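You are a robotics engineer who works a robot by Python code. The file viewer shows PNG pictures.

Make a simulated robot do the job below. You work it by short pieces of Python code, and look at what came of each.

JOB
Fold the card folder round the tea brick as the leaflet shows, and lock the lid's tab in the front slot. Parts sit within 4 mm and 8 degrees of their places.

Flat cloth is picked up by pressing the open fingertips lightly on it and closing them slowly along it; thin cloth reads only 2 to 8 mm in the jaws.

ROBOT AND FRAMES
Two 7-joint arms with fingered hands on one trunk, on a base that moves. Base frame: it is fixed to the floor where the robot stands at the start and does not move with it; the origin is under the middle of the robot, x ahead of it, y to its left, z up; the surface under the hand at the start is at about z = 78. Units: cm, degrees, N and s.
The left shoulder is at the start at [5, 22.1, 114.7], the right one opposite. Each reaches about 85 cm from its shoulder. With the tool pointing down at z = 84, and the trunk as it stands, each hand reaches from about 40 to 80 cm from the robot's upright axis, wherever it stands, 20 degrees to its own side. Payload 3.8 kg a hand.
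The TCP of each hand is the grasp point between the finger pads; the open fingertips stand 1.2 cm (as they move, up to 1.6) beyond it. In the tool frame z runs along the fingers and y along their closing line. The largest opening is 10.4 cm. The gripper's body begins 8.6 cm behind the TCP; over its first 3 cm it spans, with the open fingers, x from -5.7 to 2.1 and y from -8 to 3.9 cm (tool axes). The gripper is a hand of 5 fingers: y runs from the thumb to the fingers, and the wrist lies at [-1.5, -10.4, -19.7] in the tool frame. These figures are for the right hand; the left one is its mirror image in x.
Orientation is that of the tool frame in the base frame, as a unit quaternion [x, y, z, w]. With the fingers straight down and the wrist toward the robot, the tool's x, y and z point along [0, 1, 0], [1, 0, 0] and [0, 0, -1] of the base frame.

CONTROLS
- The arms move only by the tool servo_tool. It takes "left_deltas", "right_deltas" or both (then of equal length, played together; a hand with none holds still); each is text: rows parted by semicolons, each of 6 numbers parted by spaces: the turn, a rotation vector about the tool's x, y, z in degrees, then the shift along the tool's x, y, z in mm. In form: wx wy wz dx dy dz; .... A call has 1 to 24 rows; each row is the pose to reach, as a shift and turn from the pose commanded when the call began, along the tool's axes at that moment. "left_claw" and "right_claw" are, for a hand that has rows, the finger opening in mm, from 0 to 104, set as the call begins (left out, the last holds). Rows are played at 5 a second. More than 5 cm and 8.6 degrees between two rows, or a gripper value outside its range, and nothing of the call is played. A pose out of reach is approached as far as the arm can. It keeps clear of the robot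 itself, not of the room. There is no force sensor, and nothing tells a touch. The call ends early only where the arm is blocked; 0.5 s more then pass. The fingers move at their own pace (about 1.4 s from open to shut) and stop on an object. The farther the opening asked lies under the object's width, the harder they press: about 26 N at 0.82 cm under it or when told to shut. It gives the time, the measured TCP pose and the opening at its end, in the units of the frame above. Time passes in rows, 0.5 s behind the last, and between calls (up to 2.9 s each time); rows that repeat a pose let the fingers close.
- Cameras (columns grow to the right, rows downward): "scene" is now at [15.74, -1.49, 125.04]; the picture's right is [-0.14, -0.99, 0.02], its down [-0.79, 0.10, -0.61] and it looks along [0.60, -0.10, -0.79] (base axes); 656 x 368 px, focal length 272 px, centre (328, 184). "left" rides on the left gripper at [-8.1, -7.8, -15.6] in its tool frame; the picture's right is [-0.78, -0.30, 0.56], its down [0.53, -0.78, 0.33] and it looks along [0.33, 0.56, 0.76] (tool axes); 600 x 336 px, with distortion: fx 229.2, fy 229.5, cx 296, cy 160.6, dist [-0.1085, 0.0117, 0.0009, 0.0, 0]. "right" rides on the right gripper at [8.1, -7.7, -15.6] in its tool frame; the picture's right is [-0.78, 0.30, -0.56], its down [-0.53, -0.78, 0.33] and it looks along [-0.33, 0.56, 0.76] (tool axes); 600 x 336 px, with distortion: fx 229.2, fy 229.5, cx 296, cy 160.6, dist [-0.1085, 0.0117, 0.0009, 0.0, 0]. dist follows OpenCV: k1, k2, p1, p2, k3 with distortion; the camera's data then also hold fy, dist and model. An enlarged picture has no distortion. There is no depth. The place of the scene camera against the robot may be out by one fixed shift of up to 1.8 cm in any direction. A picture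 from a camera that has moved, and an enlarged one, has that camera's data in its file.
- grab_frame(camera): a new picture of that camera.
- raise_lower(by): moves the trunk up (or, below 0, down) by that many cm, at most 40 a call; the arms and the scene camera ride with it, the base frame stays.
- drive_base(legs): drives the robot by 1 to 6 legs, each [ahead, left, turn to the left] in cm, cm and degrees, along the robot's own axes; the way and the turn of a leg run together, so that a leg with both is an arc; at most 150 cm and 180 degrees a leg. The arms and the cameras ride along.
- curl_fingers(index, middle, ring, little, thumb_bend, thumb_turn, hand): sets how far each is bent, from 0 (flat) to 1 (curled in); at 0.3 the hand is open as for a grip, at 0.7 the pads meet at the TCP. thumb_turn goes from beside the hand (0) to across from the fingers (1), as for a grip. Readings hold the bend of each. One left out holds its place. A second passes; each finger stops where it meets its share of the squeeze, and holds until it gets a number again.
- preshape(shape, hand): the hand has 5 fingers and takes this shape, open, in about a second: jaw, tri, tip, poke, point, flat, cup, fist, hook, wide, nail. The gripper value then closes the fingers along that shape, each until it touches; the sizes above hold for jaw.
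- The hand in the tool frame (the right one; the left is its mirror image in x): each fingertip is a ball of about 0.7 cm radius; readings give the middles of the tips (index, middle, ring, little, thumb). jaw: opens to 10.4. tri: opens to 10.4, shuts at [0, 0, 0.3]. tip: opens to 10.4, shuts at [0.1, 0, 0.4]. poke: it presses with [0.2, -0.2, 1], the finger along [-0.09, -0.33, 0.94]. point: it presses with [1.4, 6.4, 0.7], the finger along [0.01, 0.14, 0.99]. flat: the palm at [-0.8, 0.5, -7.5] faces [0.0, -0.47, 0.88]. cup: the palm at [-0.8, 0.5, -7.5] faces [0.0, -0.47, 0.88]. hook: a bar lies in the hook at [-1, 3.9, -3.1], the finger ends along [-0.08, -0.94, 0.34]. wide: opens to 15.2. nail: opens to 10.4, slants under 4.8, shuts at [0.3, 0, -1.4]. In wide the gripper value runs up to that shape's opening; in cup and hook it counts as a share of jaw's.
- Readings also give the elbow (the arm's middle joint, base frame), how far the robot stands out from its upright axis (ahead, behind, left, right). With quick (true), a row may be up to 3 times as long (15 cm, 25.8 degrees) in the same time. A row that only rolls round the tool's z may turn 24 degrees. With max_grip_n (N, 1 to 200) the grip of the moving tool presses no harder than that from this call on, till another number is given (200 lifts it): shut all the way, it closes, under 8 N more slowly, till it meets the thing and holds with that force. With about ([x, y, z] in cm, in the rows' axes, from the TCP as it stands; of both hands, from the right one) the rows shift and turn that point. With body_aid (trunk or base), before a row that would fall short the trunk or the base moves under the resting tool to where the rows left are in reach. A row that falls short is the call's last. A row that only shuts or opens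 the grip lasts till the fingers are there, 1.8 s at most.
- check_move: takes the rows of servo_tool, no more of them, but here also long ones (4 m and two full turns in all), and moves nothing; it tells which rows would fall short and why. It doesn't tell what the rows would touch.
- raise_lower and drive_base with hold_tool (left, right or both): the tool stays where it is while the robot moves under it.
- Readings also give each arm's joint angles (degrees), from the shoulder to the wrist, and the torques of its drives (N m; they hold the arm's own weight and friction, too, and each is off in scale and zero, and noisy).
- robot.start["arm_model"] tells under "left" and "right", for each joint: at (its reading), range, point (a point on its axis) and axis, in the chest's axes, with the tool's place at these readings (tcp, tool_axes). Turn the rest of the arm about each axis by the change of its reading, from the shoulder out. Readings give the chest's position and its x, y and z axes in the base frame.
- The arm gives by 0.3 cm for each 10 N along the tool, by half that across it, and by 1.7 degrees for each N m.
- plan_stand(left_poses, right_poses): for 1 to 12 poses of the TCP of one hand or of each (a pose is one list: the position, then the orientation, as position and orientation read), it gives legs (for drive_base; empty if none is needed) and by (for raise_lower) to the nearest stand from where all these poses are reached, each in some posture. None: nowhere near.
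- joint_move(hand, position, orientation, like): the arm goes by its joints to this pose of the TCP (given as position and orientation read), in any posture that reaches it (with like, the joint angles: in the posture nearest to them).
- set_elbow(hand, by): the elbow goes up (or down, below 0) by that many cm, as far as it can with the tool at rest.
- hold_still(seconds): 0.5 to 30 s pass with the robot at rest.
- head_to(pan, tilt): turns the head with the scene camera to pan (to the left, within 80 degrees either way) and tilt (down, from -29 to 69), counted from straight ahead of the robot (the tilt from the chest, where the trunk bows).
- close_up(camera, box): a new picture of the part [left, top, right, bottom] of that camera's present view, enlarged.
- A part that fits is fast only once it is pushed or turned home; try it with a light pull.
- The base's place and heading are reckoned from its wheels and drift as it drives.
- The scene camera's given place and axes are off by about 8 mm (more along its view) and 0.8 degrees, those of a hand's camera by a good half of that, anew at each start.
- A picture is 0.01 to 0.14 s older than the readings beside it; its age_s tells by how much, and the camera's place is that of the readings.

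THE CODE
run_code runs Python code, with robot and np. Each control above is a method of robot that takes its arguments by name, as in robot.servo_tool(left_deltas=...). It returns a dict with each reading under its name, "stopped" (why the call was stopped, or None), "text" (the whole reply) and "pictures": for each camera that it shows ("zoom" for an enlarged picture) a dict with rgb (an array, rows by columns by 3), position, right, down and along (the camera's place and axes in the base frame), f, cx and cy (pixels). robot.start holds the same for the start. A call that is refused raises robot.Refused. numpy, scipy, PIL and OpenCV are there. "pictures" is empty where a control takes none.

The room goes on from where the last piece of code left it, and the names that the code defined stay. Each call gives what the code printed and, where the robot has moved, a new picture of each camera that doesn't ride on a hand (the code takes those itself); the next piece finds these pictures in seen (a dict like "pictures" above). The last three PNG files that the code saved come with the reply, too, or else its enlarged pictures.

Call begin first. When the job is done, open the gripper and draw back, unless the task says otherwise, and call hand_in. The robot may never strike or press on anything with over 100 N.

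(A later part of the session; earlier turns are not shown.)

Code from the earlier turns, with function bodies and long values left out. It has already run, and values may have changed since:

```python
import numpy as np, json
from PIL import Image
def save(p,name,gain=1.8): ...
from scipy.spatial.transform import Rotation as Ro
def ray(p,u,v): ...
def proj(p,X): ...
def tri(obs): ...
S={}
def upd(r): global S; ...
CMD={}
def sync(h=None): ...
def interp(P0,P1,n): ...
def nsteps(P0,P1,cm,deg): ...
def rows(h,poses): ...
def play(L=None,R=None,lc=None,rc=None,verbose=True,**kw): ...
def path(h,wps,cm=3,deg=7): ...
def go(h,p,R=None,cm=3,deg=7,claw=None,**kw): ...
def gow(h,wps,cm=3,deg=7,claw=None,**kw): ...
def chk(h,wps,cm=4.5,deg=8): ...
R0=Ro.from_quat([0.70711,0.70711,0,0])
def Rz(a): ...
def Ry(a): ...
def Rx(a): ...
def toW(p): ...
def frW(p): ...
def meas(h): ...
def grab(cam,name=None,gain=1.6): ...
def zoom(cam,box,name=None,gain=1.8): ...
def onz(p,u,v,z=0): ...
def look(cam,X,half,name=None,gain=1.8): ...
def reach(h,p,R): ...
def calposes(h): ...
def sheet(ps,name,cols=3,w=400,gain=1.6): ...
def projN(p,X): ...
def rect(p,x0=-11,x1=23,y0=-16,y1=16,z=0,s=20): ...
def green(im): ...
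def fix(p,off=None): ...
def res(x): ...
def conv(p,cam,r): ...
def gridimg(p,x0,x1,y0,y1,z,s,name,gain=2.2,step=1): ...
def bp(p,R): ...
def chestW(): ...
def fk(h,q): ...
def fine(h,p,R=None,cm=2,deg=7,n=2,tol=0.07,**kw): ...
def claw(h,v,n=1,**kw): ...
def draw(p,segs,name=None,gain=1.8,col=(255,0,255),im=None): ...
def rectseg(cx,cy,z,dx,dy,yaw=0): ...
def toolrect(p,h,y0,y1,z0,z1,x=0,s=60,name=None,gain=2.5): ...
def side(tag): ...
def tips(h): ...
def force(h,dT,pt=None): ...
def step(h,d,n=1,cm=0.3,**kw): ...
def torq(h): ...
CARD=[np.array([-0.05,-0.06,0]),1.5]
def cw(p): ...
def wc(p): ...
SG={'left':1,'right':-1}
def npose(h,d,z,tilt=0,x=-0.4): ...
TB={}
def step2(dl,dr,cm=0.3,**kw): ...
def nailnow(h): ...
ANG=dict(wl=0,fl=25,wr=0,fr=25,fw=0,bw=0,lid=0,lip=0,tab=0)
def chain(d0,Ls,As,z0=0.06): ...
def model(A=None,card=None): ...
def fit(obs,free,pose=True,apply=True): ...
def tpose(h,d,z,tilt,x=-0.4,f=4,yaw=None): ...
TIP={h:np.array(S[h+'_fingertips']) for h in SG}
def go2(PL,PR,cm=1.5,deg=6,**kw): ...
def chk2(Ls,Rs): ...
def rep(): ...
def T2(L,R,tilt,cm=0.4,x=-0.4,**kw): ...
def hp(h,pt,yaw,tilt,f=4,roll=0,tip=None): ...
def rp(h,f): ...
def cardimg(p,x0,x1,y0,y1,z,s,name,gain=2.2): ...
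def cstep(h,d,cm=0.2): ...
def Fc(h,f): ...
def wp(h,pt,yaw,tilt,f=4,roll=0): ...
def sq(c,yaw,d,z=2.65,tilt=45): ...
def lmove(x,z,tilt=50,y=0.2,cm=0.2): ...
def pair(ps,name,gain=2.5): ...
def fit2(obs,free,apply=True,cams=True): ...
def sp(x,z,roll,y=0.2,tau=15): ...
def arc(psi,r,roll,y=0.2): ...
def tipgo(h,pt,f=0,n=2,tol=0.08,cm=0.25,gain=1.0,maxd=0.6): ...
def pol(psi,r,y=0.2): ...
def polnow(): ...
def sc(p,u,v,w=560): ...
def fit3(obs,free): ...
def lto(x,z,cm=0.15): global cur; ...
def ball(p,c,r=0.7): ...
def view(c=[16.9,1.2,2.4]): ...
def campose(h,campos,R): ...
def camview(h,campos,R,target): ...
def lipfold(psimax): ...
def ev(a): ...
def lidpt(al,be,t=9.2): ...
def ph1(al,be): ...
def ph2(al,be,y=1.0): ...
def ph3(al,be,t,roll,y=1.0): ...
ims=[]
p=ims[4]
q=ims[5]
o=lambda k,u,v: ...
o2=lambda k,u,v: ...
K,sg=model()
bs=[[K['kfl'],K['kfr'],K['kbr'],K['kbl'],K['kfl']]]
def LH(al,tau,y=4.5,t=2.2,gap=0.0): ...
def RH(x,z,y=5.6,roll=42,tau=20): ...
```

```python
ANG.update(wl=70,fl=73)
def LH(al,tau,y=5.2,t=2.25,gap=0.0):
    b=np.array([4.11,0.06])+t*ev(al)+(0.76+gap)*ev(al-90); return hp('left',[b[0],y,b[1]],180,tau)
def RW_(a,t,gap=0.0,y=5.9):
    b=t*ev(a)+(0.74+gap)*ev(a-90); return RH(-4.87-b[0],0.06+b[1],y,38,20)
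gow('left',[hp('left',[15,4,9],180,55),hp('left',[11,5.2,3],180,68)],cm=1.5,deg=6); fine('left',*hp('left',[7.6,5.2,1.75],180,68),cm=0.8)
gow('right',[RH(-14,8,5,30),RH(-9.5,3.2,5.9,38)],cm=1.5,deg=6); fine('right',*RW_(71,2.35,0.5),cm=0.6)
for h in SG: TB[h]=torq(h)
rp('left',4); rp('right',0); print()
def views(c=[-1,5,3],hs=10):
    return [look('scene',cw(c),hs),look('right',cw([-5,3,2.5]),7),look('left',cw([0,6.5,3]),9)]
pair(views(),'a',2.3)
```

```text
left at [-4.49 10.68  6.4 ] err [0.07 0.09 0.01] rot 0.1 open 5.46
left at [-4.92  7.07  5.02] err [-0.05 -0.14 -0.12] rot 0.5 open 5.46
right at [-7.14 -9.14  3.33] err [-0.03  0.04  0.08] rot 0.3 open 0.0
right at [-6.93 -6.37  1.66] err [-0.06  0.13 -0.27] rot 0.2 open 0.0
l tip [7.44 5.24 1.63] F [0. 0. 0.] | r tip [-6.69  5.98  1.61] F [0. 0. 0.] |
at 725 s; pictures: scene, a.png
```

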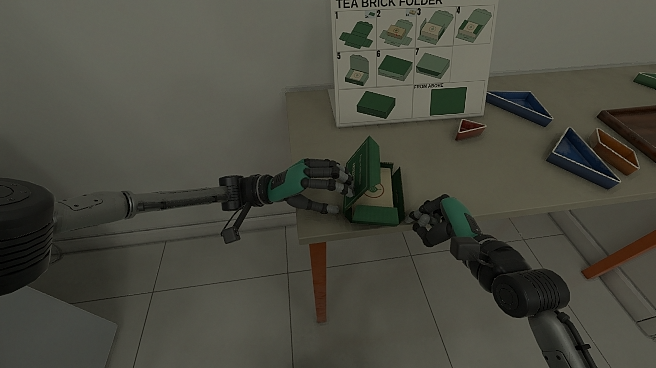

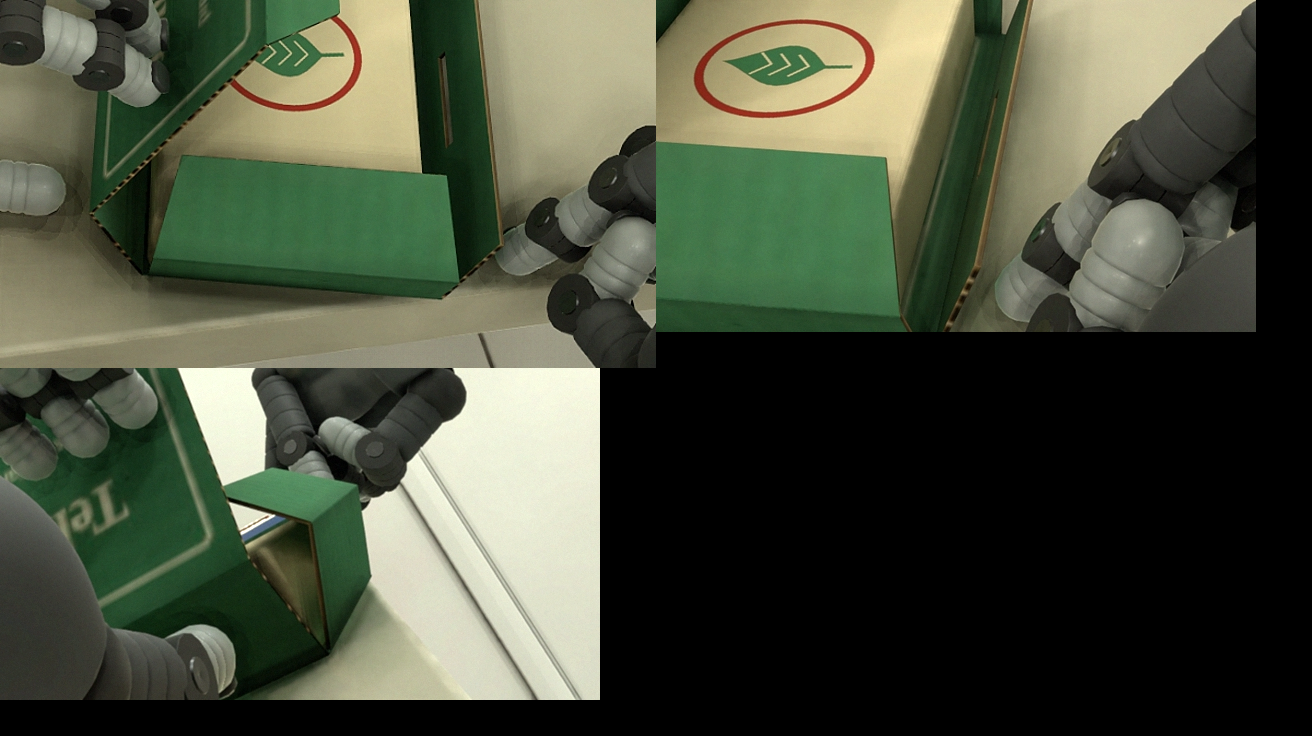

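```python
def both(Ls,Rs,cm=0.25,deg=2.5):
    for a_,b_ in zip(Ls,Rs): 
        r=go2(a_,b_,cm=cm,deg=deg,verbose=False)
        if r['stopped']: break
    rp('left',4); rp('right',0); print(); print('index',wc(tips('left')[0]),S['right_fingertips'][0])
both([LH(60,68,t=2.4),LH(72,60,t=2.4)],[RW_(71,2.4),RW_(82,2.3)]); v1=look('scene',cw([-1,5,3]),10)
both([LH(82,53,t=2.35),LH(90,47,t=2.3)],[RW_(92,2.2),RW_(100,2.15)])
pair([v1]+views(),'a',2.3)
```

```text
l tip [5.57 5.27 2.11] F [ 0.9  0.8 -1.2] | r tip [-6.13  5.77  2.  ] F [-0.9  0.  -0. ] | 
index [1.95 5.81 8.14] [0.18, 0.12, 0.34]
l tip [5.07 5.25 2.32] F [3.2 0.2 0.6] | r tip [-5.48  5.58  2.2 ] F [-5.6  1.8  1.8] | 
index [0.13 5.76 7.39] [0.26, 0.38, 0.44]
at 730 s; pictures: scene, a.png
```

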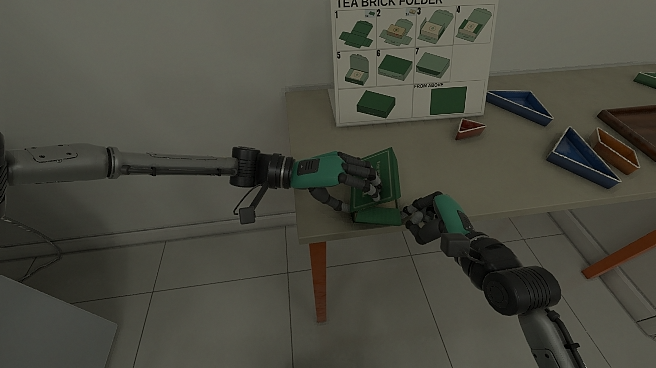

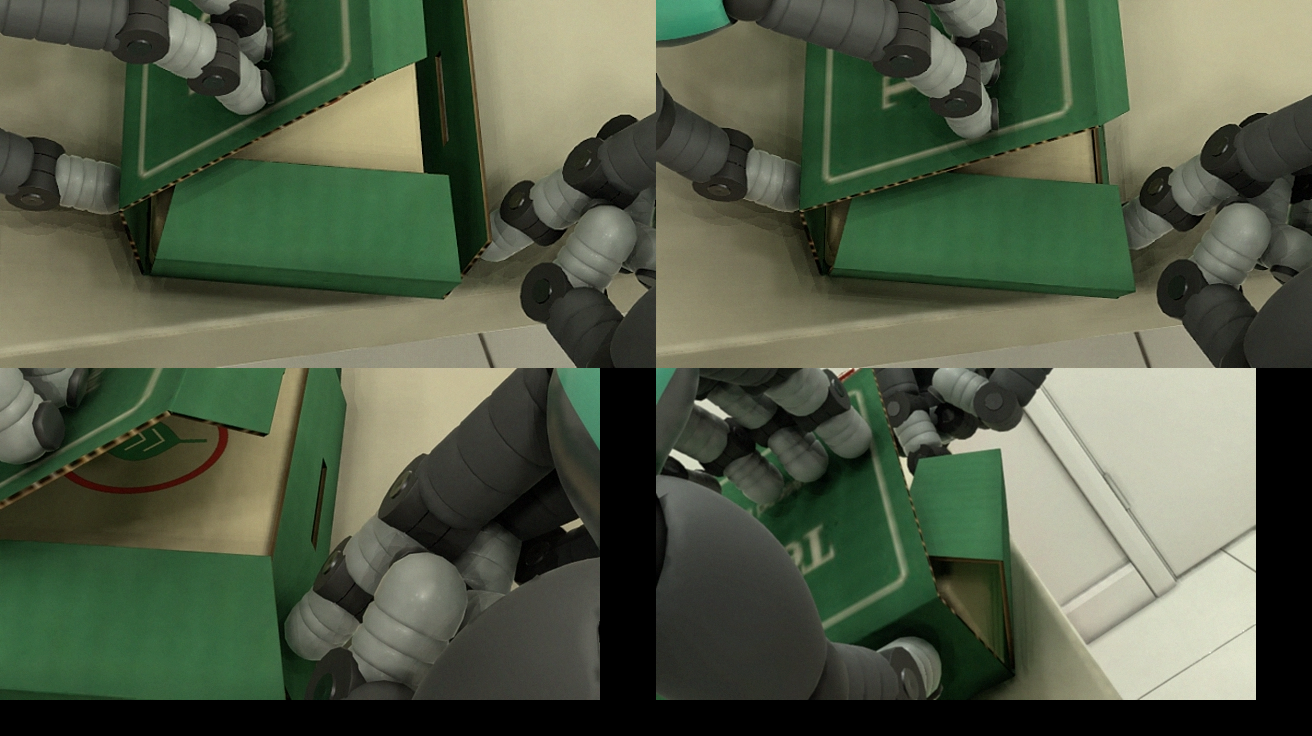

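```python
vs=views(); p,q,_=vs; ANG.update(bw=87,lid=58,fw=99,wl=75,fl=80)
o=lambda k,u,v:(p,k,u-656,v); o2=lambda k,u,v:(q,k,u,v-368)
fit([o('Bl0',821,275),o('Bl1',800,209),o('Bl2',1098,127),o('Bl3',1128,110),o('lf1',1134,291),o('lf0',1119,297),o('lf2',1119,186),o('lb1',832,267),o2('Bl2',170,412),o2('Bl3',266,433),o2('sl1',312,543),o2('sr1',322,459),o2('lf2',271,556)],['bw','lid','lip','fw','wl','fl'])
K,sg=model(); pair([draw(p,sg,None,2.3),draw(q,sg,None,2.2)],'a'); rp('left',4); rp('right',0)
for e in (20,15,12,9,5,0):
    A=dict(ANG); A['lid']=180-e-A['bw']; K,_=model(A); print(e,'tab tip',wc(K['Bl6'])[[0,2]],'wall top',wc(K['fwl'])[[0,2]])
```

```text
card [array([-0.33, -0.4 ,  0.  ]), np.float64(84.53098341578531)] {'bw': np.float64(74.2), 'lid': np.float64(72.4), 'lip': np.float64(86.2), 'fw': np.float64(104.2), 'wl': np.float64(62.3), 'fl': np.float64(93.7)} res [ 0.12 -0.05  0.04  0.03  0.03  0.04  0.08  0.14  0.08  0.03 -0.19  0.07 -0.02  0.05  0.11 -0.05 -0.12 -0.07 -0.04  0.   -0.07 -0.15  0.03 -0.16
 -0.04 -0.03]
l tip [5.63 5.28 2.32] F [3.2 0.2 0.6] | r tip [-4.93  5.55  2.2 ] F [-5.7  1.8  1.8] | 20 tab tip [-3.77  4.2 ] wall top [-4.06  3.25]
15 tab tip [-3.81  3.43] wall top [-4.06  3.25]
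12 tab tip [-3.8   2.97] wall top [-4.06  3.25]
9 tab tip [-3.76  2.5 ] wall top [-4.06  3.25]
5 tab tip [-3.68  1.89] wall top [-4.06  3.25]
0 tab tip [-3.51  1.14] wall top [-4.06  3.25]
at 730 s; pictures: a.png
```

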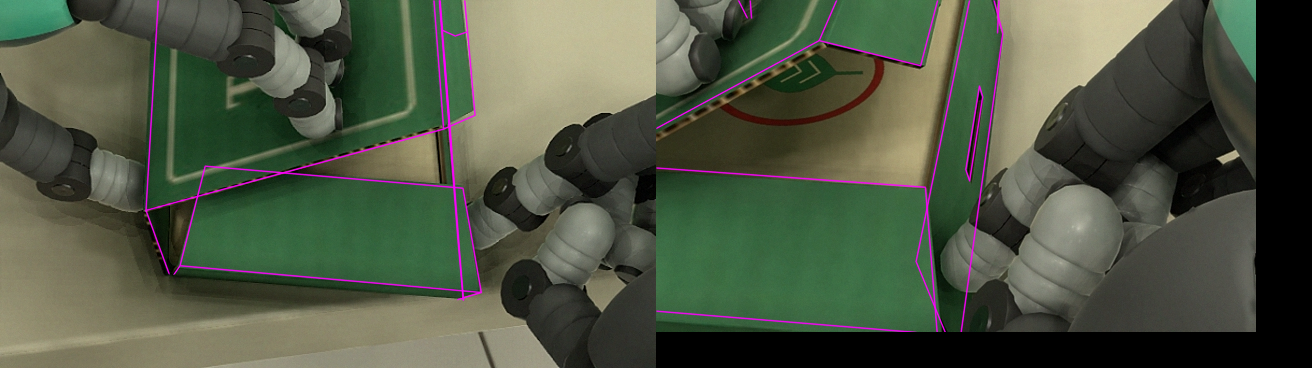

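```python
ANG.update(wl=72,fl=82)
for i in range(2):
    cstep('left',[-0.42,0,0.05],cm=0.15); rp('left',4); rp('right',0); print()
vs=views(); pair(vs,'a',2.3)
```

```text
l tip [5.26 5.22 2.23] F [ 6.   0.4 -0. ] | r tip [-5.    5.66  2.16] F [-5.5  0.7  1.3] | 
l tip [4.84 5.36 2.34] F [7.2 1.2 0.6] | r tip [-5.03  5.77  2.01] F [-6.6 -1.5  0.5] |
at 733 s; pictures: scene, a.png
```

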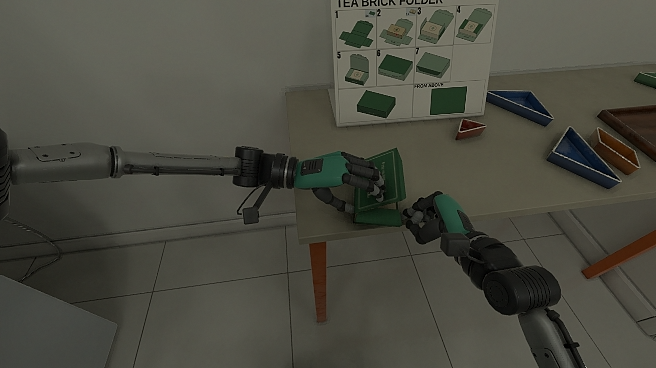

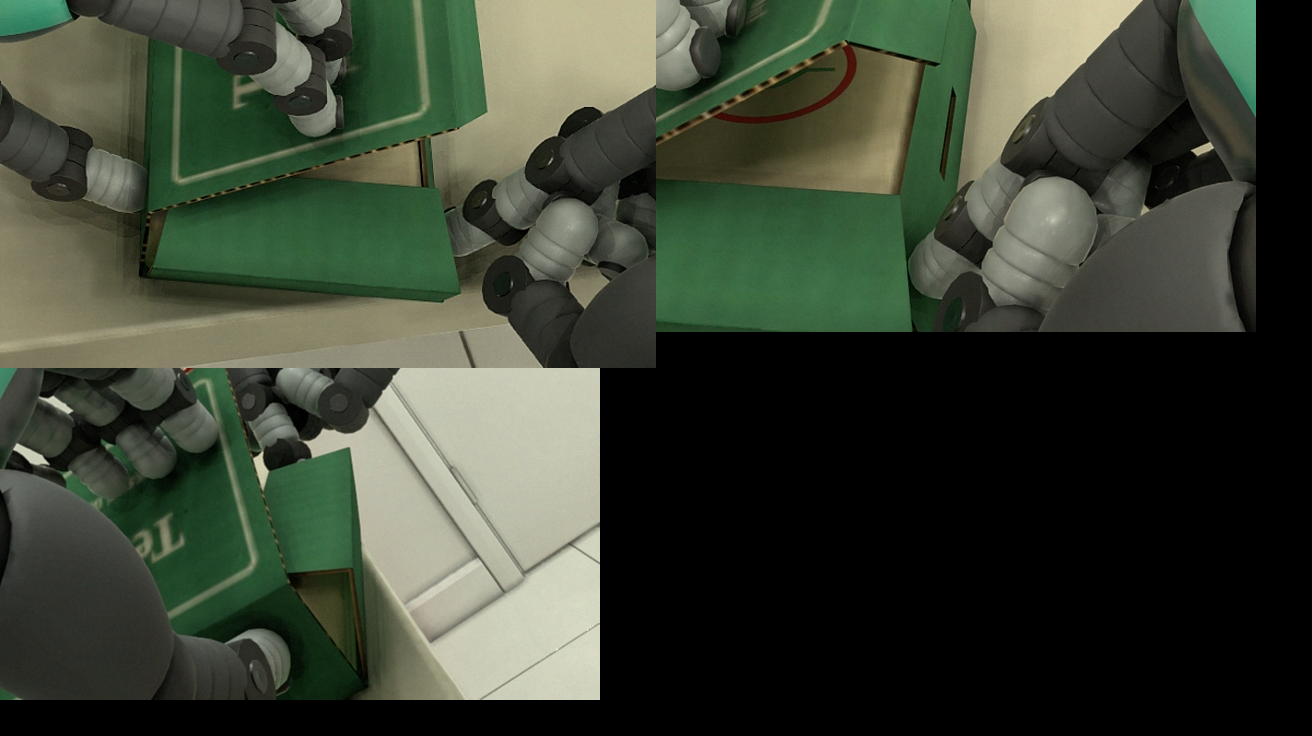

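```python
def pitch(h,f,deg,d=(0,0,0),step_=1.5):
    P,R=CMD[h]; c=P+R.apply(TIP[h][f]); ax=Rz(CARD[1]).apply([0,1,0]); n=max(1,int(np.ceil(abs(deg)/step_))); out=[]
    for t in np.arange(1,n+1)/n:
        D=Ro.from_rotvec(ax*np.radians(-deg*t)); out.append((c+D.apply(P-c)+Rz(CARD[1]).apply(np.array(d,float))*t,D*R))
    return play(L=out,verbose=False) if h=='left' else play(R=out,verbose=False)
ims=[]
for dg in (10,6):
    pitch('left',4,dg); rp('left',4); rp('right',0); print('index',wc(tips('left')[0]))
    ims+= [look('scene',cw([-2,5,3]),9),look('right',cw([-5,3,2.8]),6)]
pair(ims,'a',2.3)
```

```text
l tip [4.76 5.3  2.47] F [ 7.9  2.1 -0. ] | r tip [-5.06  5.82  2.03] F [-6.6 -1.4  0.2] | index [-0.91  5.82  6.6 ]
l tip [4.81 5.33 2.59] F [9.5 3.7 6. ] | r tip [-5.04  6.    2.13] F [-8.3 -0.7  0. ] | index [-1.23  5.84  6.14]
at 736 s; pictures: scene, a.png
```

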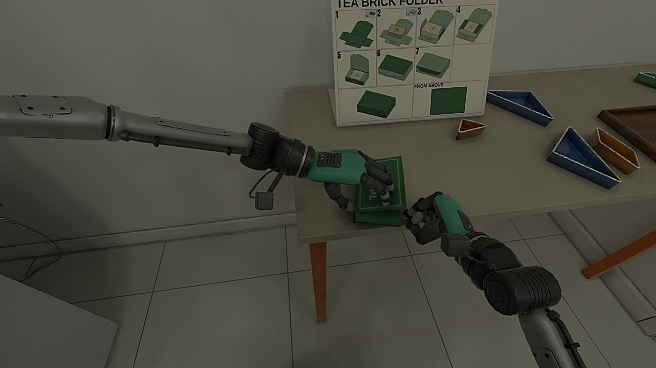

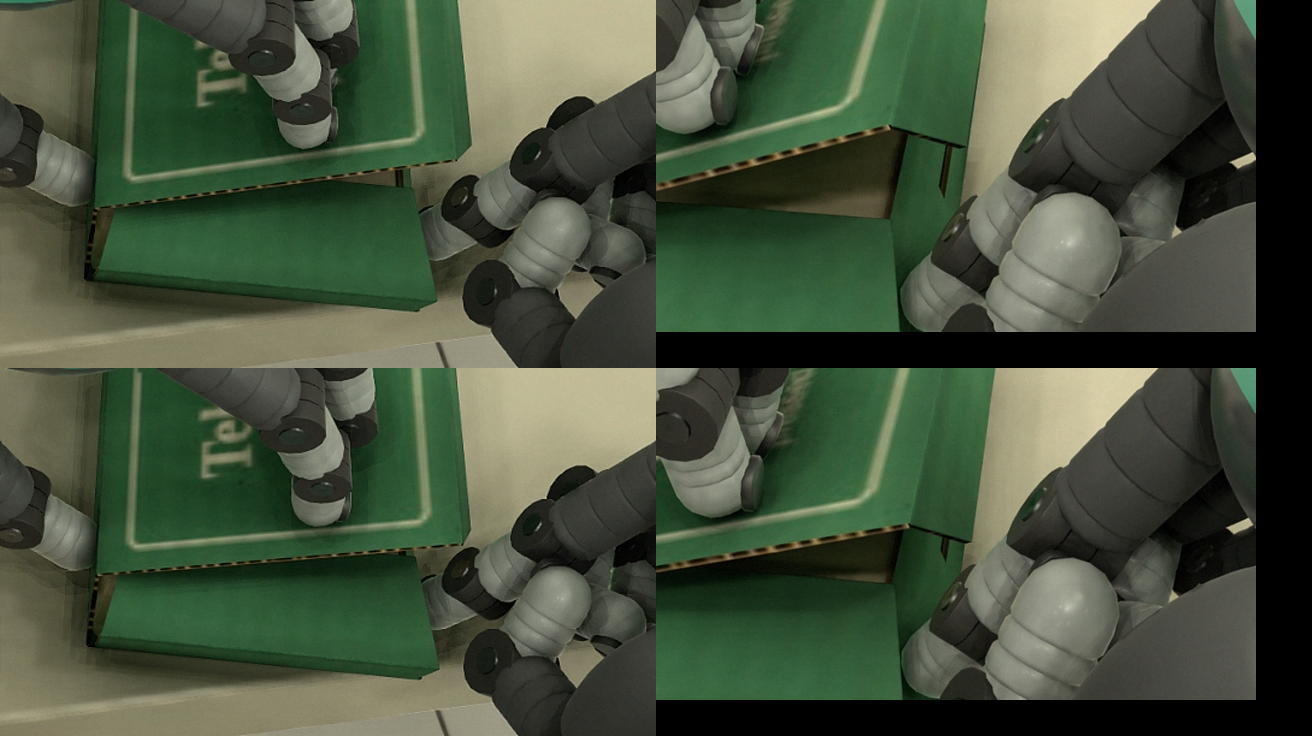

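```python
ims=[]
for dg in (4.5,4):
    pitch('left',4,dg,d=(0.04,0,0)); rp('left',4); rp('right',0); print('index',wc(tips('left')[0]),S['left_fingertips'][0])
    ims+= [look('scene',cw([-2,5,3]),9),look('right',cw([-5,3,2.8]),6)]
pair(ims,'a',2.3)
```

```text
l tip [4.74 5.25 2.95] F [11.   5.4 12.4] | r tip [-5.05  6.14  2.21] F [-8.1 -0.5 -0.7] | index [-1.37  5.79  6.03] [-0.59, 3.4, 0.4]
l tip [4.84 5.26 3.26] F [12.5  5.4 20.2] | r tip [-5.05  5.8   2.23] F [-8.3  0.6 -0.8] | index [-1.51  5.87  5.87] [-0.62, 3.46, 0.55]
at 738 s; pictures: scene, a.png
```

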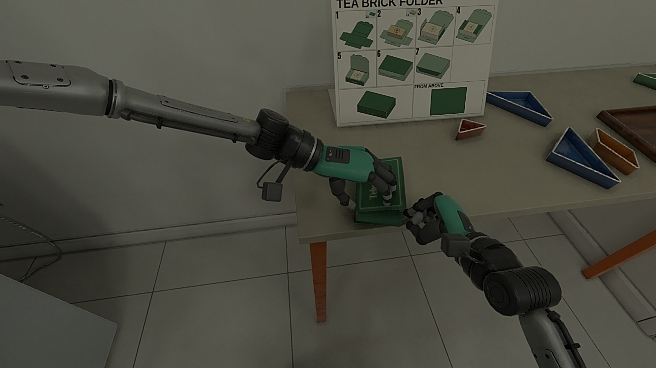

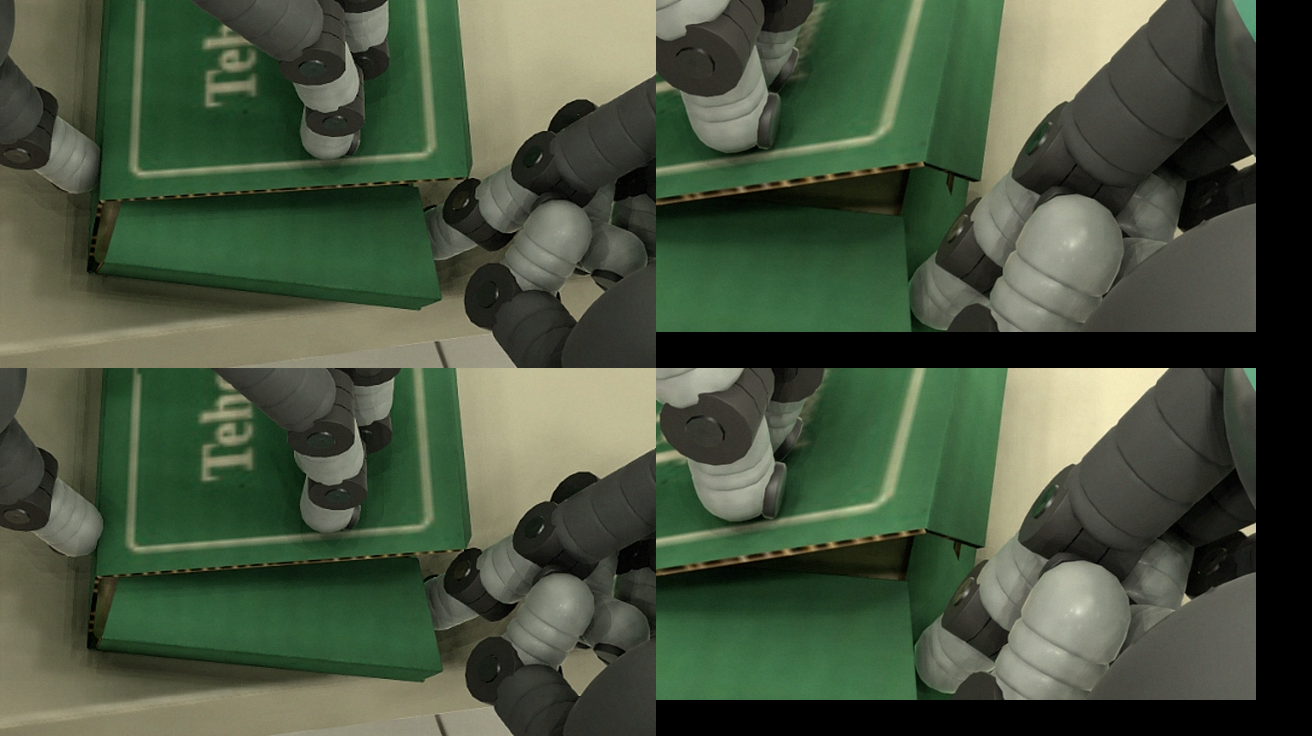

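```python
pitch('left',4,-11,d=(0.05,0,0)); rp('left',4); rp('right',0); print('index',wc(tips('left')[0]))
v0=look('scene',cw([-1,0,3]),12)
cstep('right',[-0.38,-0.15,0],cm=0.1); rp('left',4); rp('right',0); print()
vs=[v0,look('scene',cw([-1,5,3]),9),look('right',cw([-4.5,3,2.8]),6),look('left',cw([1,6.5,3]),7)]
pair(vs,'a',2.4)
```

```text
l tip [4.82 5.17 2.67] F [4.7 1.5 2.7] | r tip [-4.93  5.66  2.27] F [-6.8  2.8  2. ] | index [-1.11  5.88  6.39]
l tip [4.51 5.22 2.6 ] F [3.6 2.2 1.3] | r tip [-5.06  5.53  2.23] F [-1.1 -0.   0.1] |
at 742 s; pictures: scene, a.png
```

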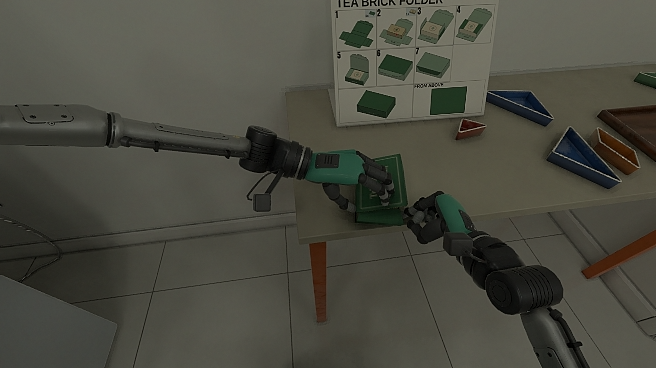

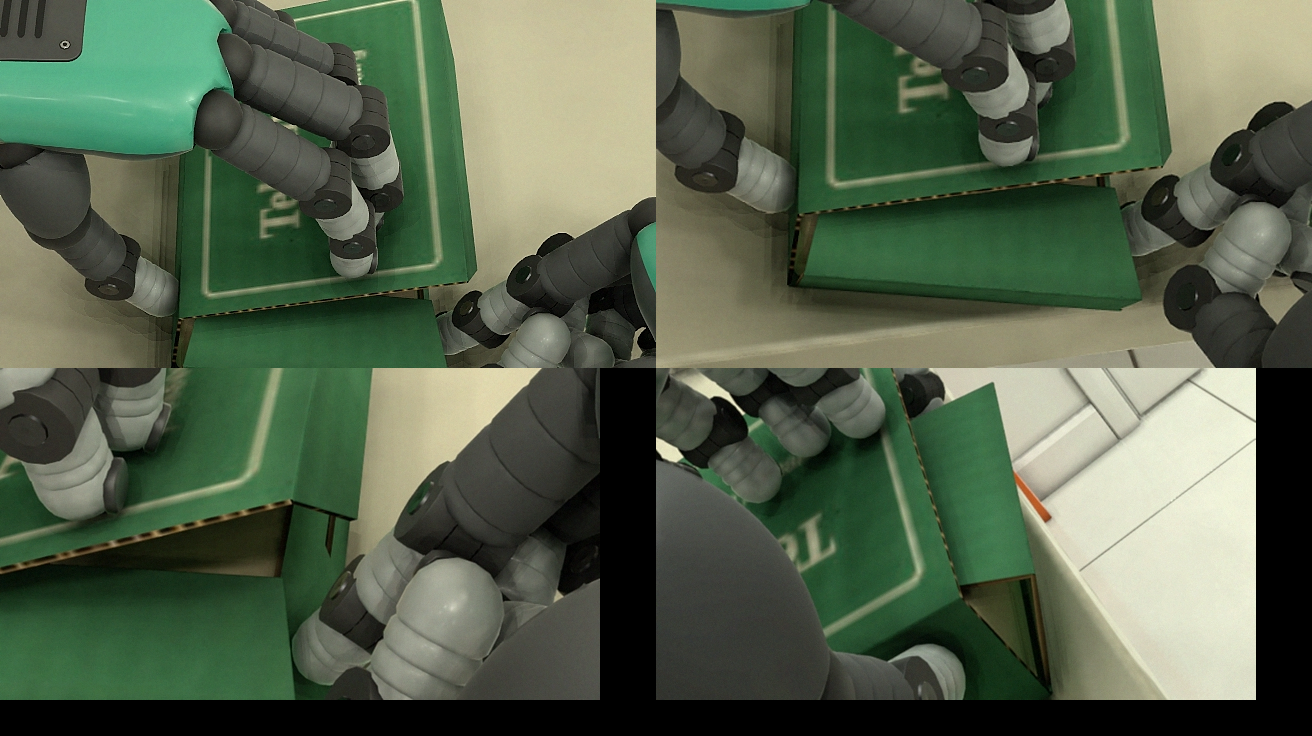

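```python
pitch('left',4,-13,d=(0.0,0,-0.15)); rp('left',4); rp('right',0); print('index',wc(tips('left')[0]))
p=look('scene',cw([-1,4.5,3]),9.5); q=look('right',cw([-4.5,2,2.5]),7)
pair([p,q],'a',2.4)
```

```text
l tip [4.5  5.13 2.54] F [ 2.3  1.5 -0.2] | r tip [-5.2   5.6   2.21] F [-2.3 -0.7  0.7] | index [-0.13  5.83  7.38]
at 744 s; pictures: scene, a.png
```

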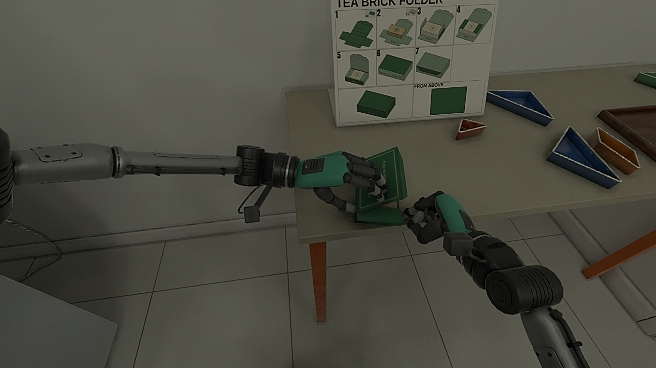

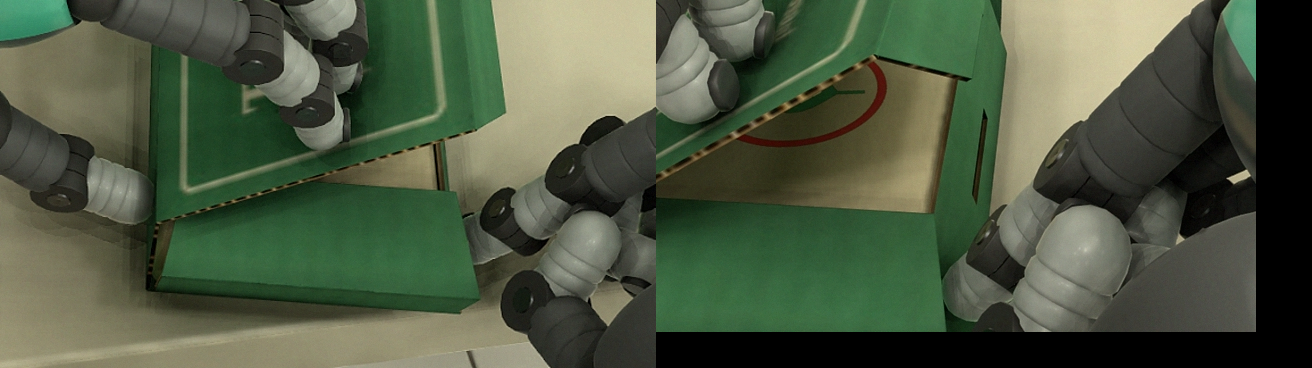

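```python
ANG.update(bw=91,lid=55,fw=101,wl=68,fl=90)
o=lambda k,u,v:(p,k,u,v); o2=lambda k,u,v:(q,k,u-656,v)
fit([o('Bl0',148,289),o('Bl1',158,223),o('Bl2',476,129),o('Bl3',507,112),o('lf1',479,298),o('lf0',460,313),o('lf2',457,192),o('lb1',163,276),o2('Bl2',875,57),o2('Bl3',970,79),o2('sl1',973,193),o2('sl0',977,201),o2('sr1',983,109),o2('lf2',933,213),o2('fr0',1007,50)],['bw','lid','lip','fw','wl','fl'])
K,sg=model(); pair([draw(p,sg+[ball(p,tips('right')[0]),ball(p,tips('left')[4])],None,2.3),draw(q,sg+[ball(q,tips('right')[0])],None,2.2)],'a'); rp('left',4); rp('right',0)
```

```text
card [array([-0.24, -0.64,  0.  ]), np.float64(85.25445554103837)] {'bw': np.float64(88.8), 'lid': np.float64(57.3), 'lip': np.float64(85.5), 'fw': np.float64(102.1), 'wl': np.float64(65.2), 'fl': np.float64(98.8)} res [ 0.09 -0.01  0.03 -0.04  0.02  0.05  0.04  0.1   0.08  0.03 -0.14 -0.02  0.02  0.03  0.04 -0.05 -0.08 -0.06 -0.01 -0.01 -0.03 -0.04 -0.04  0.05
  0.04 -0.11 -0.02 -0.01 -0.05  0.02]
l tip [4.79 5.18 2.54] F [ 2.3  1.4 -0.2] | r tip [-4.9   5.77  2.21] F [-2.3 -0.7  0.7] |
at 744 s; pictures: a.png
```

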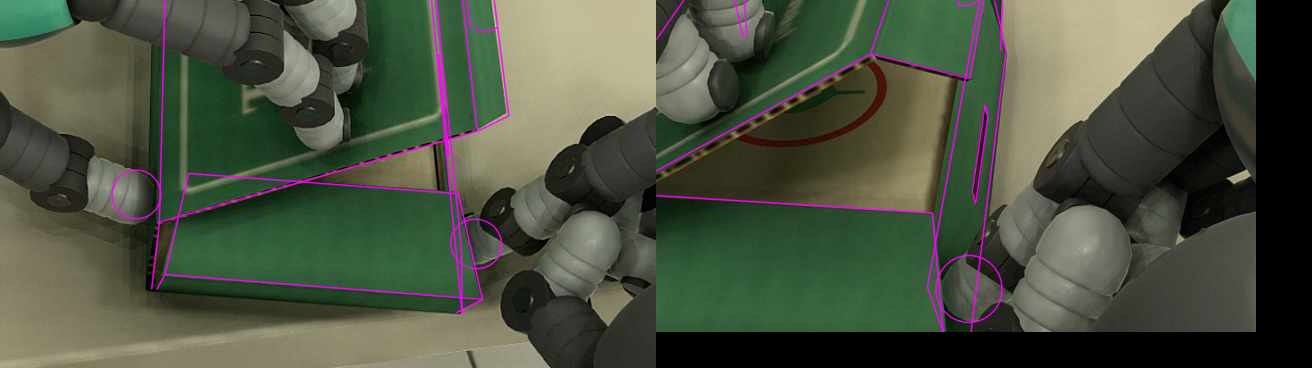

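```python
cstep('right',[-0.5,0.1,0],cm=0.1); rp('left',4); rp('right',0); print()
p=look('scene',cw([-1,4.5,3]),9.5); q=look('right',cw([-4.5,2,2.5]),7)
A=dict(ANG); A['fw']=93; sg=model(A)[1]
pair([p,q,draw(p,sg,None,2.3),draw(q,sg,None,2.2)],'a',2.4)
```

```text
l tip [4.76 5.17 2.54] F [ 2.   1.3 -0. ] | r tip [-5.39  5.79  2.08] F [-0.4 -0.1 -0.1] |
at 745 s; pictures: scene, a.png
```

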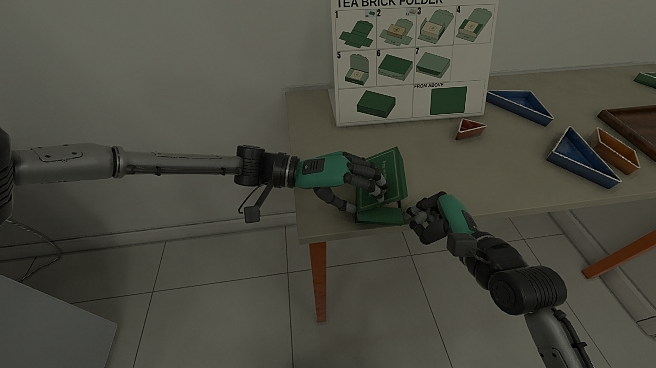

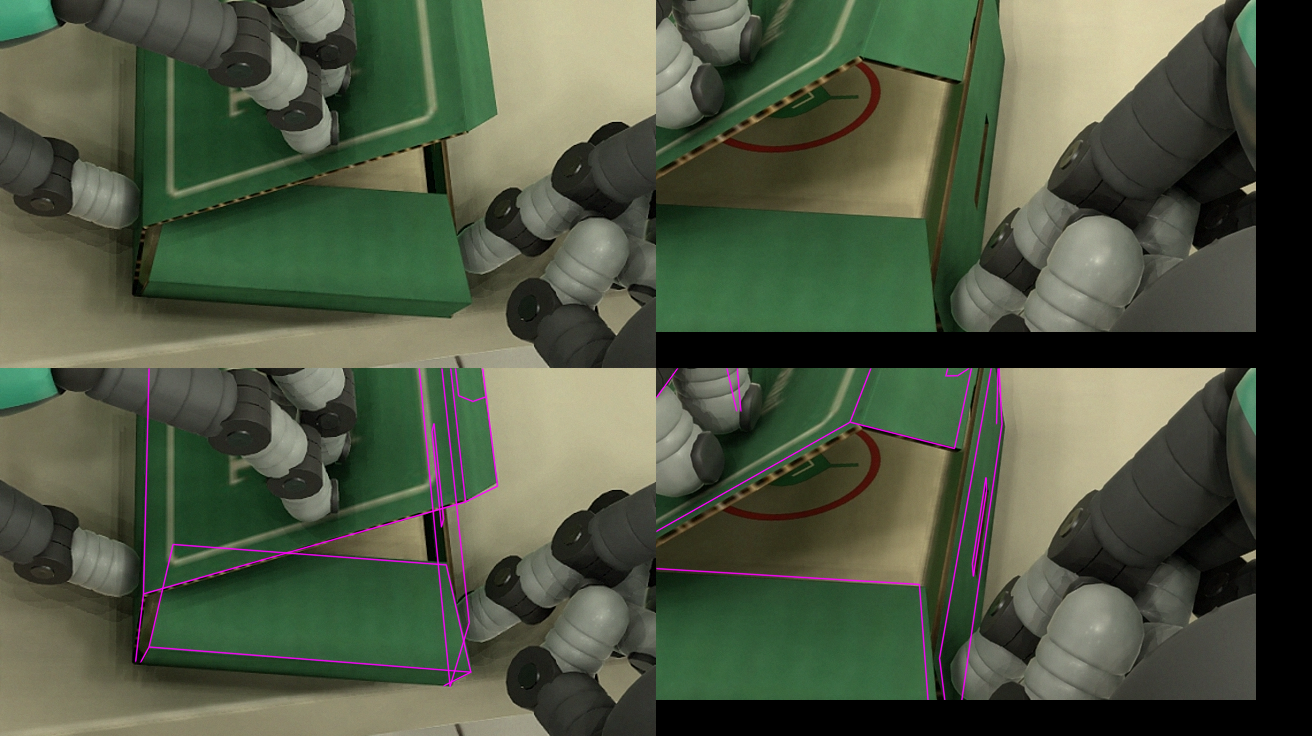

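```python
print(CARD, ANG)
rp('left',4); rp('right',0)
```

```text
[array([-0.24, -0.64,  0.  ]), np.float64(85.25445554103837)] {'wl': np.float64(65.1614586877231), 'fl': np.float64(98.80460460376953), 'wr': np.float64(74.38092461249457), 'fr': np.float64(60.42313956754396), 'fw': np.float64(102.06896034355), 'bw': np.float64(88.77528104143133), 'lid': np.float64(57.3296240437462), 'lip': np.float64(85.45658243493374), 'tab': 91}
l tip [4.76 5.17 2.54] F [ 2.   1.3 -0. ] | r tip [-5.39  5.79  2.08] F [-0.4 -0.1 -0.1] |
at 745 s; pictures: none, as the robot has not moved
```

```python
v=views(); g=grab('scene'); pair(v+[g],'a',1.8)
Image.fromarray(np.clip(grab('right')['rgb']*1.8,0,255).astype(np.uint8)).resize((1200,672)).save('b.png')
Image.fromarray(np.clip(grab('left')['rgb']*1.8,0,255).astype(np.uint8)).resize((1200,672)).save('c.png')
```

```text
at 745 s; pictures: a.png, b.png, c.png
```

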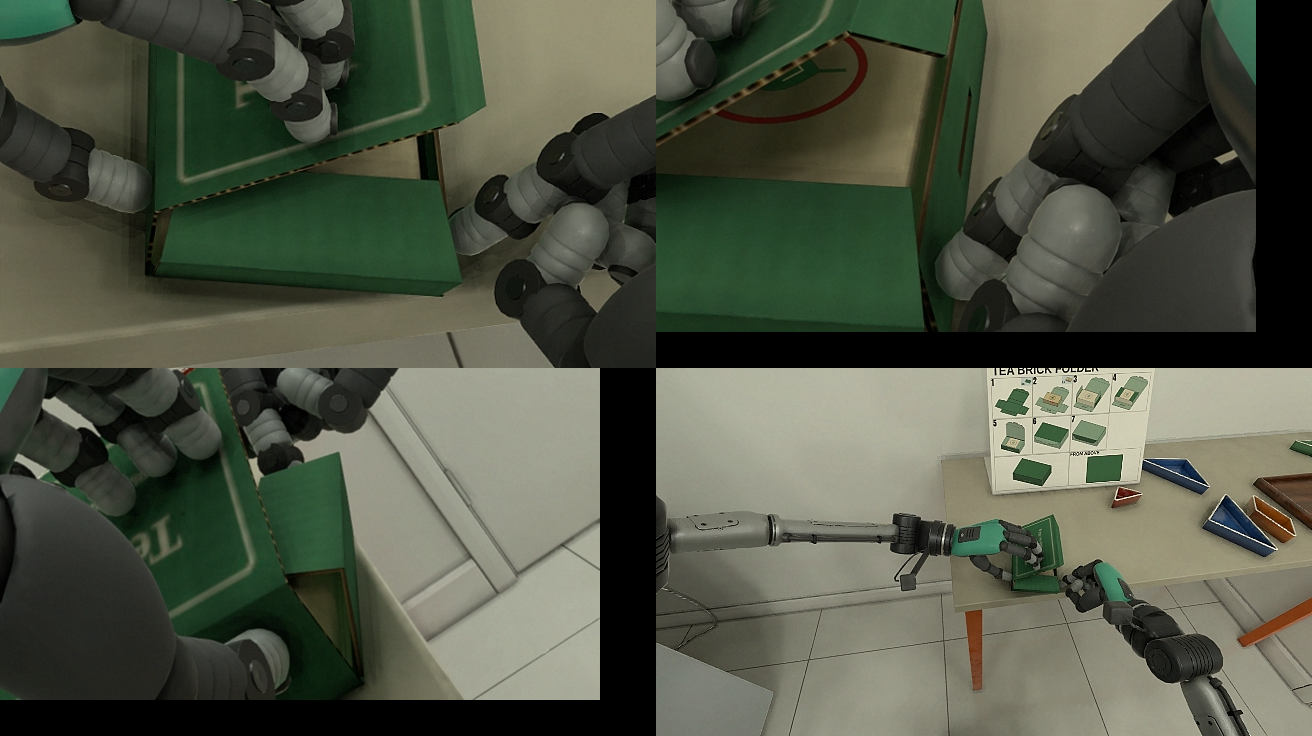

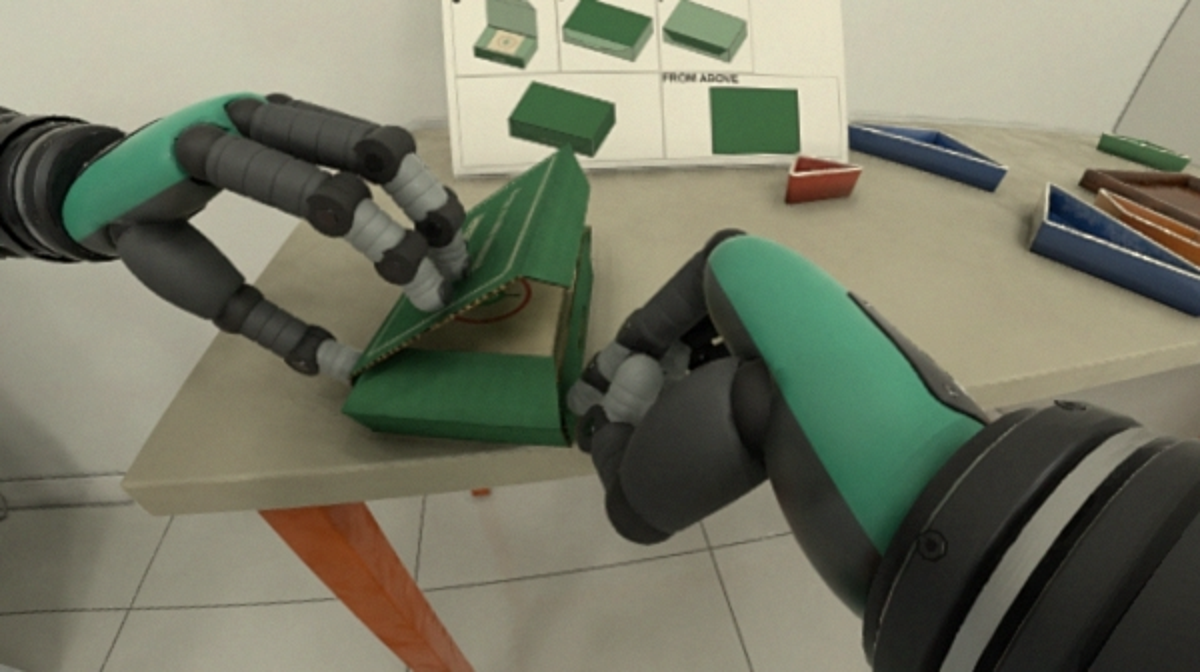

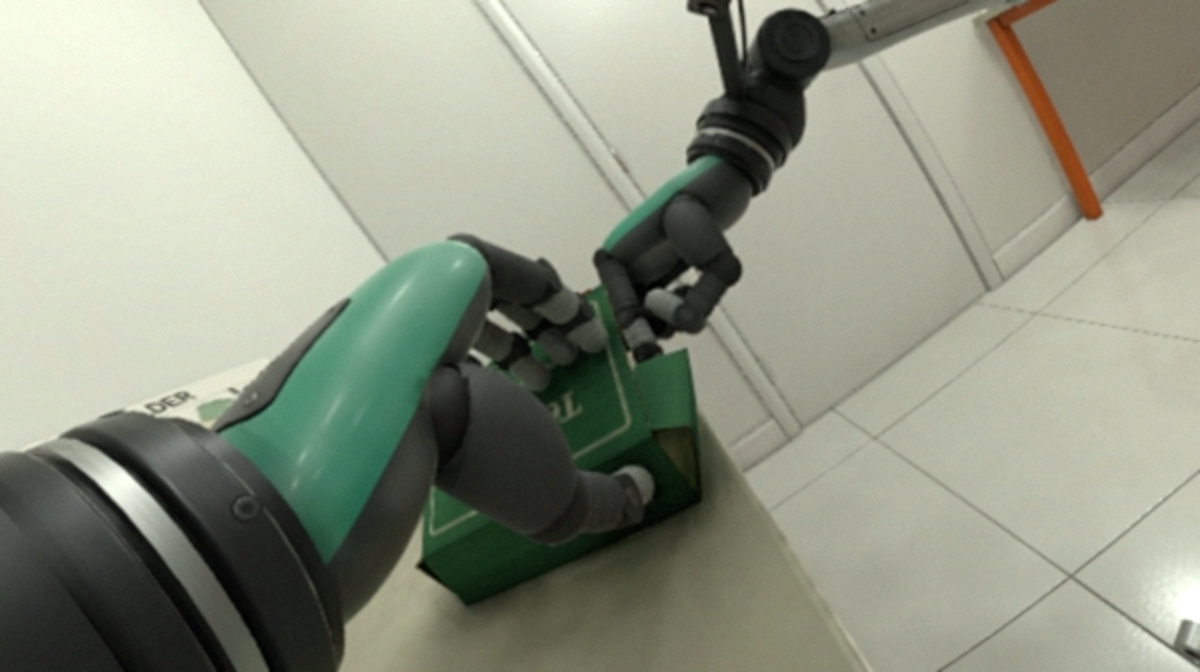

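```python
cstep('right',[-0.1,0,0]); rp('right',0); print()
for i in range(3):
    pitch('left',4,3); rp('left',0); rp('right',0); print()
    if abs(Fc('left',0)[2])>8: break
v=views(); v.append(look('right',cw([-4.7,-1,3.5]),4)); pair(v,'a',1.9)
```

```text
r tip [-5.65  6.    2.06] F [-0.7  1.   0.6] | 
l tip [0.02 5.9  6.91] F [3.1 1.3 0.9] | r tip [-5.62  5.98  2.03] F [-0.2 -0.6 -0.4] | 
l tip [-0.14  5.95  6.71] F [2.6 2.  2.7] | r tip [-5.56  6.08  2.04] F [-1.4  0.8  0.6] | 
l tip [-0.4   6.06  6.88] F [0.9 1.7 5. ] | r tip [-5.64  6.04  2.19] F [-0.6 -0.3  0. ] |
at 749 s; pictures: scene, a.png
```

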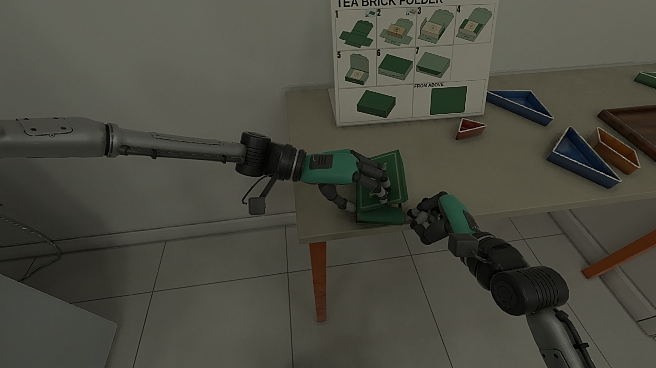

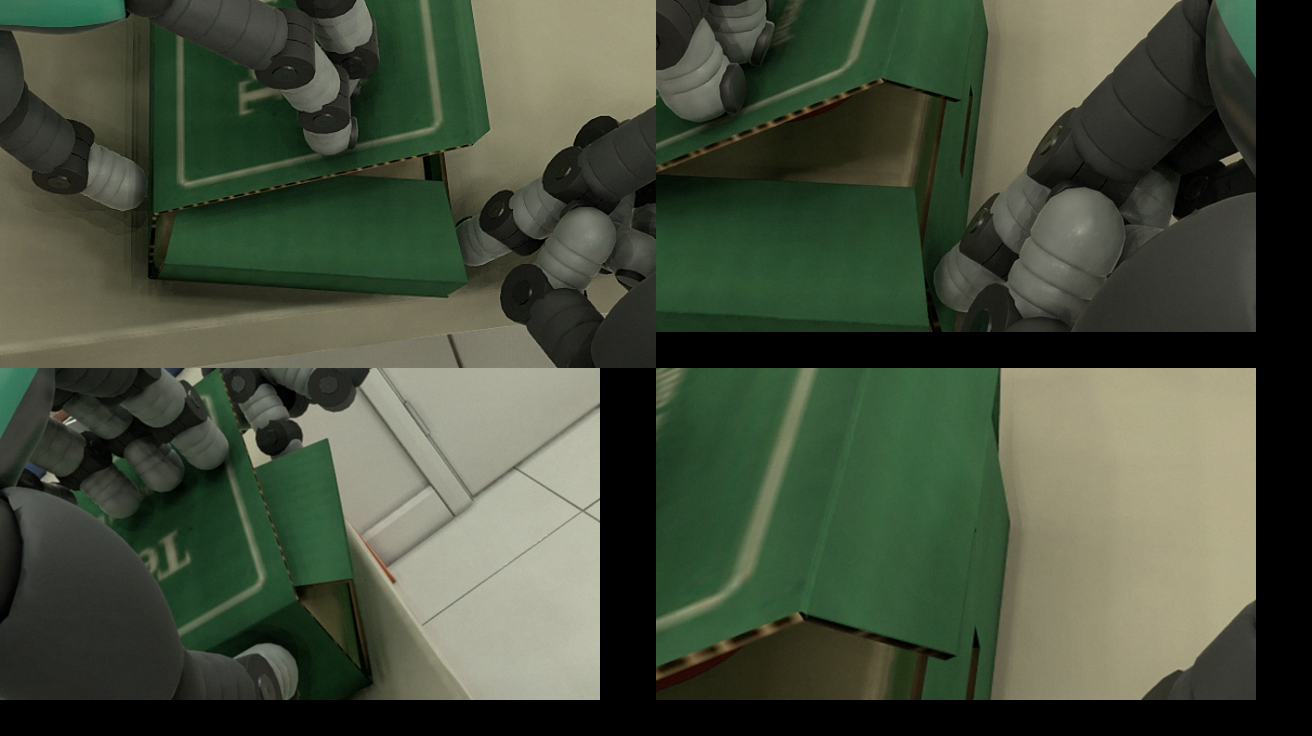

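```python
z1=look('right',cw([-4.6,6.3,3.2]),2.5); z2=look('scene',cw([-4.6,5.8,3.2]),3.5); z3=look('scene',cw([0,0,3]),12); z4=look('left',cw([0,7,3]),7)
pair([z1,z2,z3,z4],'a',2.0)
for z in (z1,z2,z4): print(wc(z['position']))
print(np.round([wc(t) for t in tips('left')],2)); print(np.round([wc(CMD['left'][0]+CMD['left'][1].apply(t)) for t in TIP['left']],2))
rp('left',0); rp('right',0)
```

```text
[-6.85 18.86 16.62]
[ 7.32 36.15 46.44]
[18.3  12.95 12.44]
[[-0.4   6.06  6.88]
 [-0.6   4.3   6.9 ]
 [-0.41  2.73  7.02]
 [ 0.24  1.23  8.28]
 [ 4.96  5.45  2.59]]
[[-0.57  5.89  6.45]
 [-0.51  4.19  6.41]
 [-0.47  2.59  6.8 ]
 [ 0.15  1.05  7.94]
 [ 5.01  5.28  2.31]]
l tip [-0.4   6.06  6.88] F [0.9 1.7 5. ] | r tip [-5.64  6.04  2.19] F [-0.6 -0.3  0. ] |
at 749 s; pictures: a.png
```

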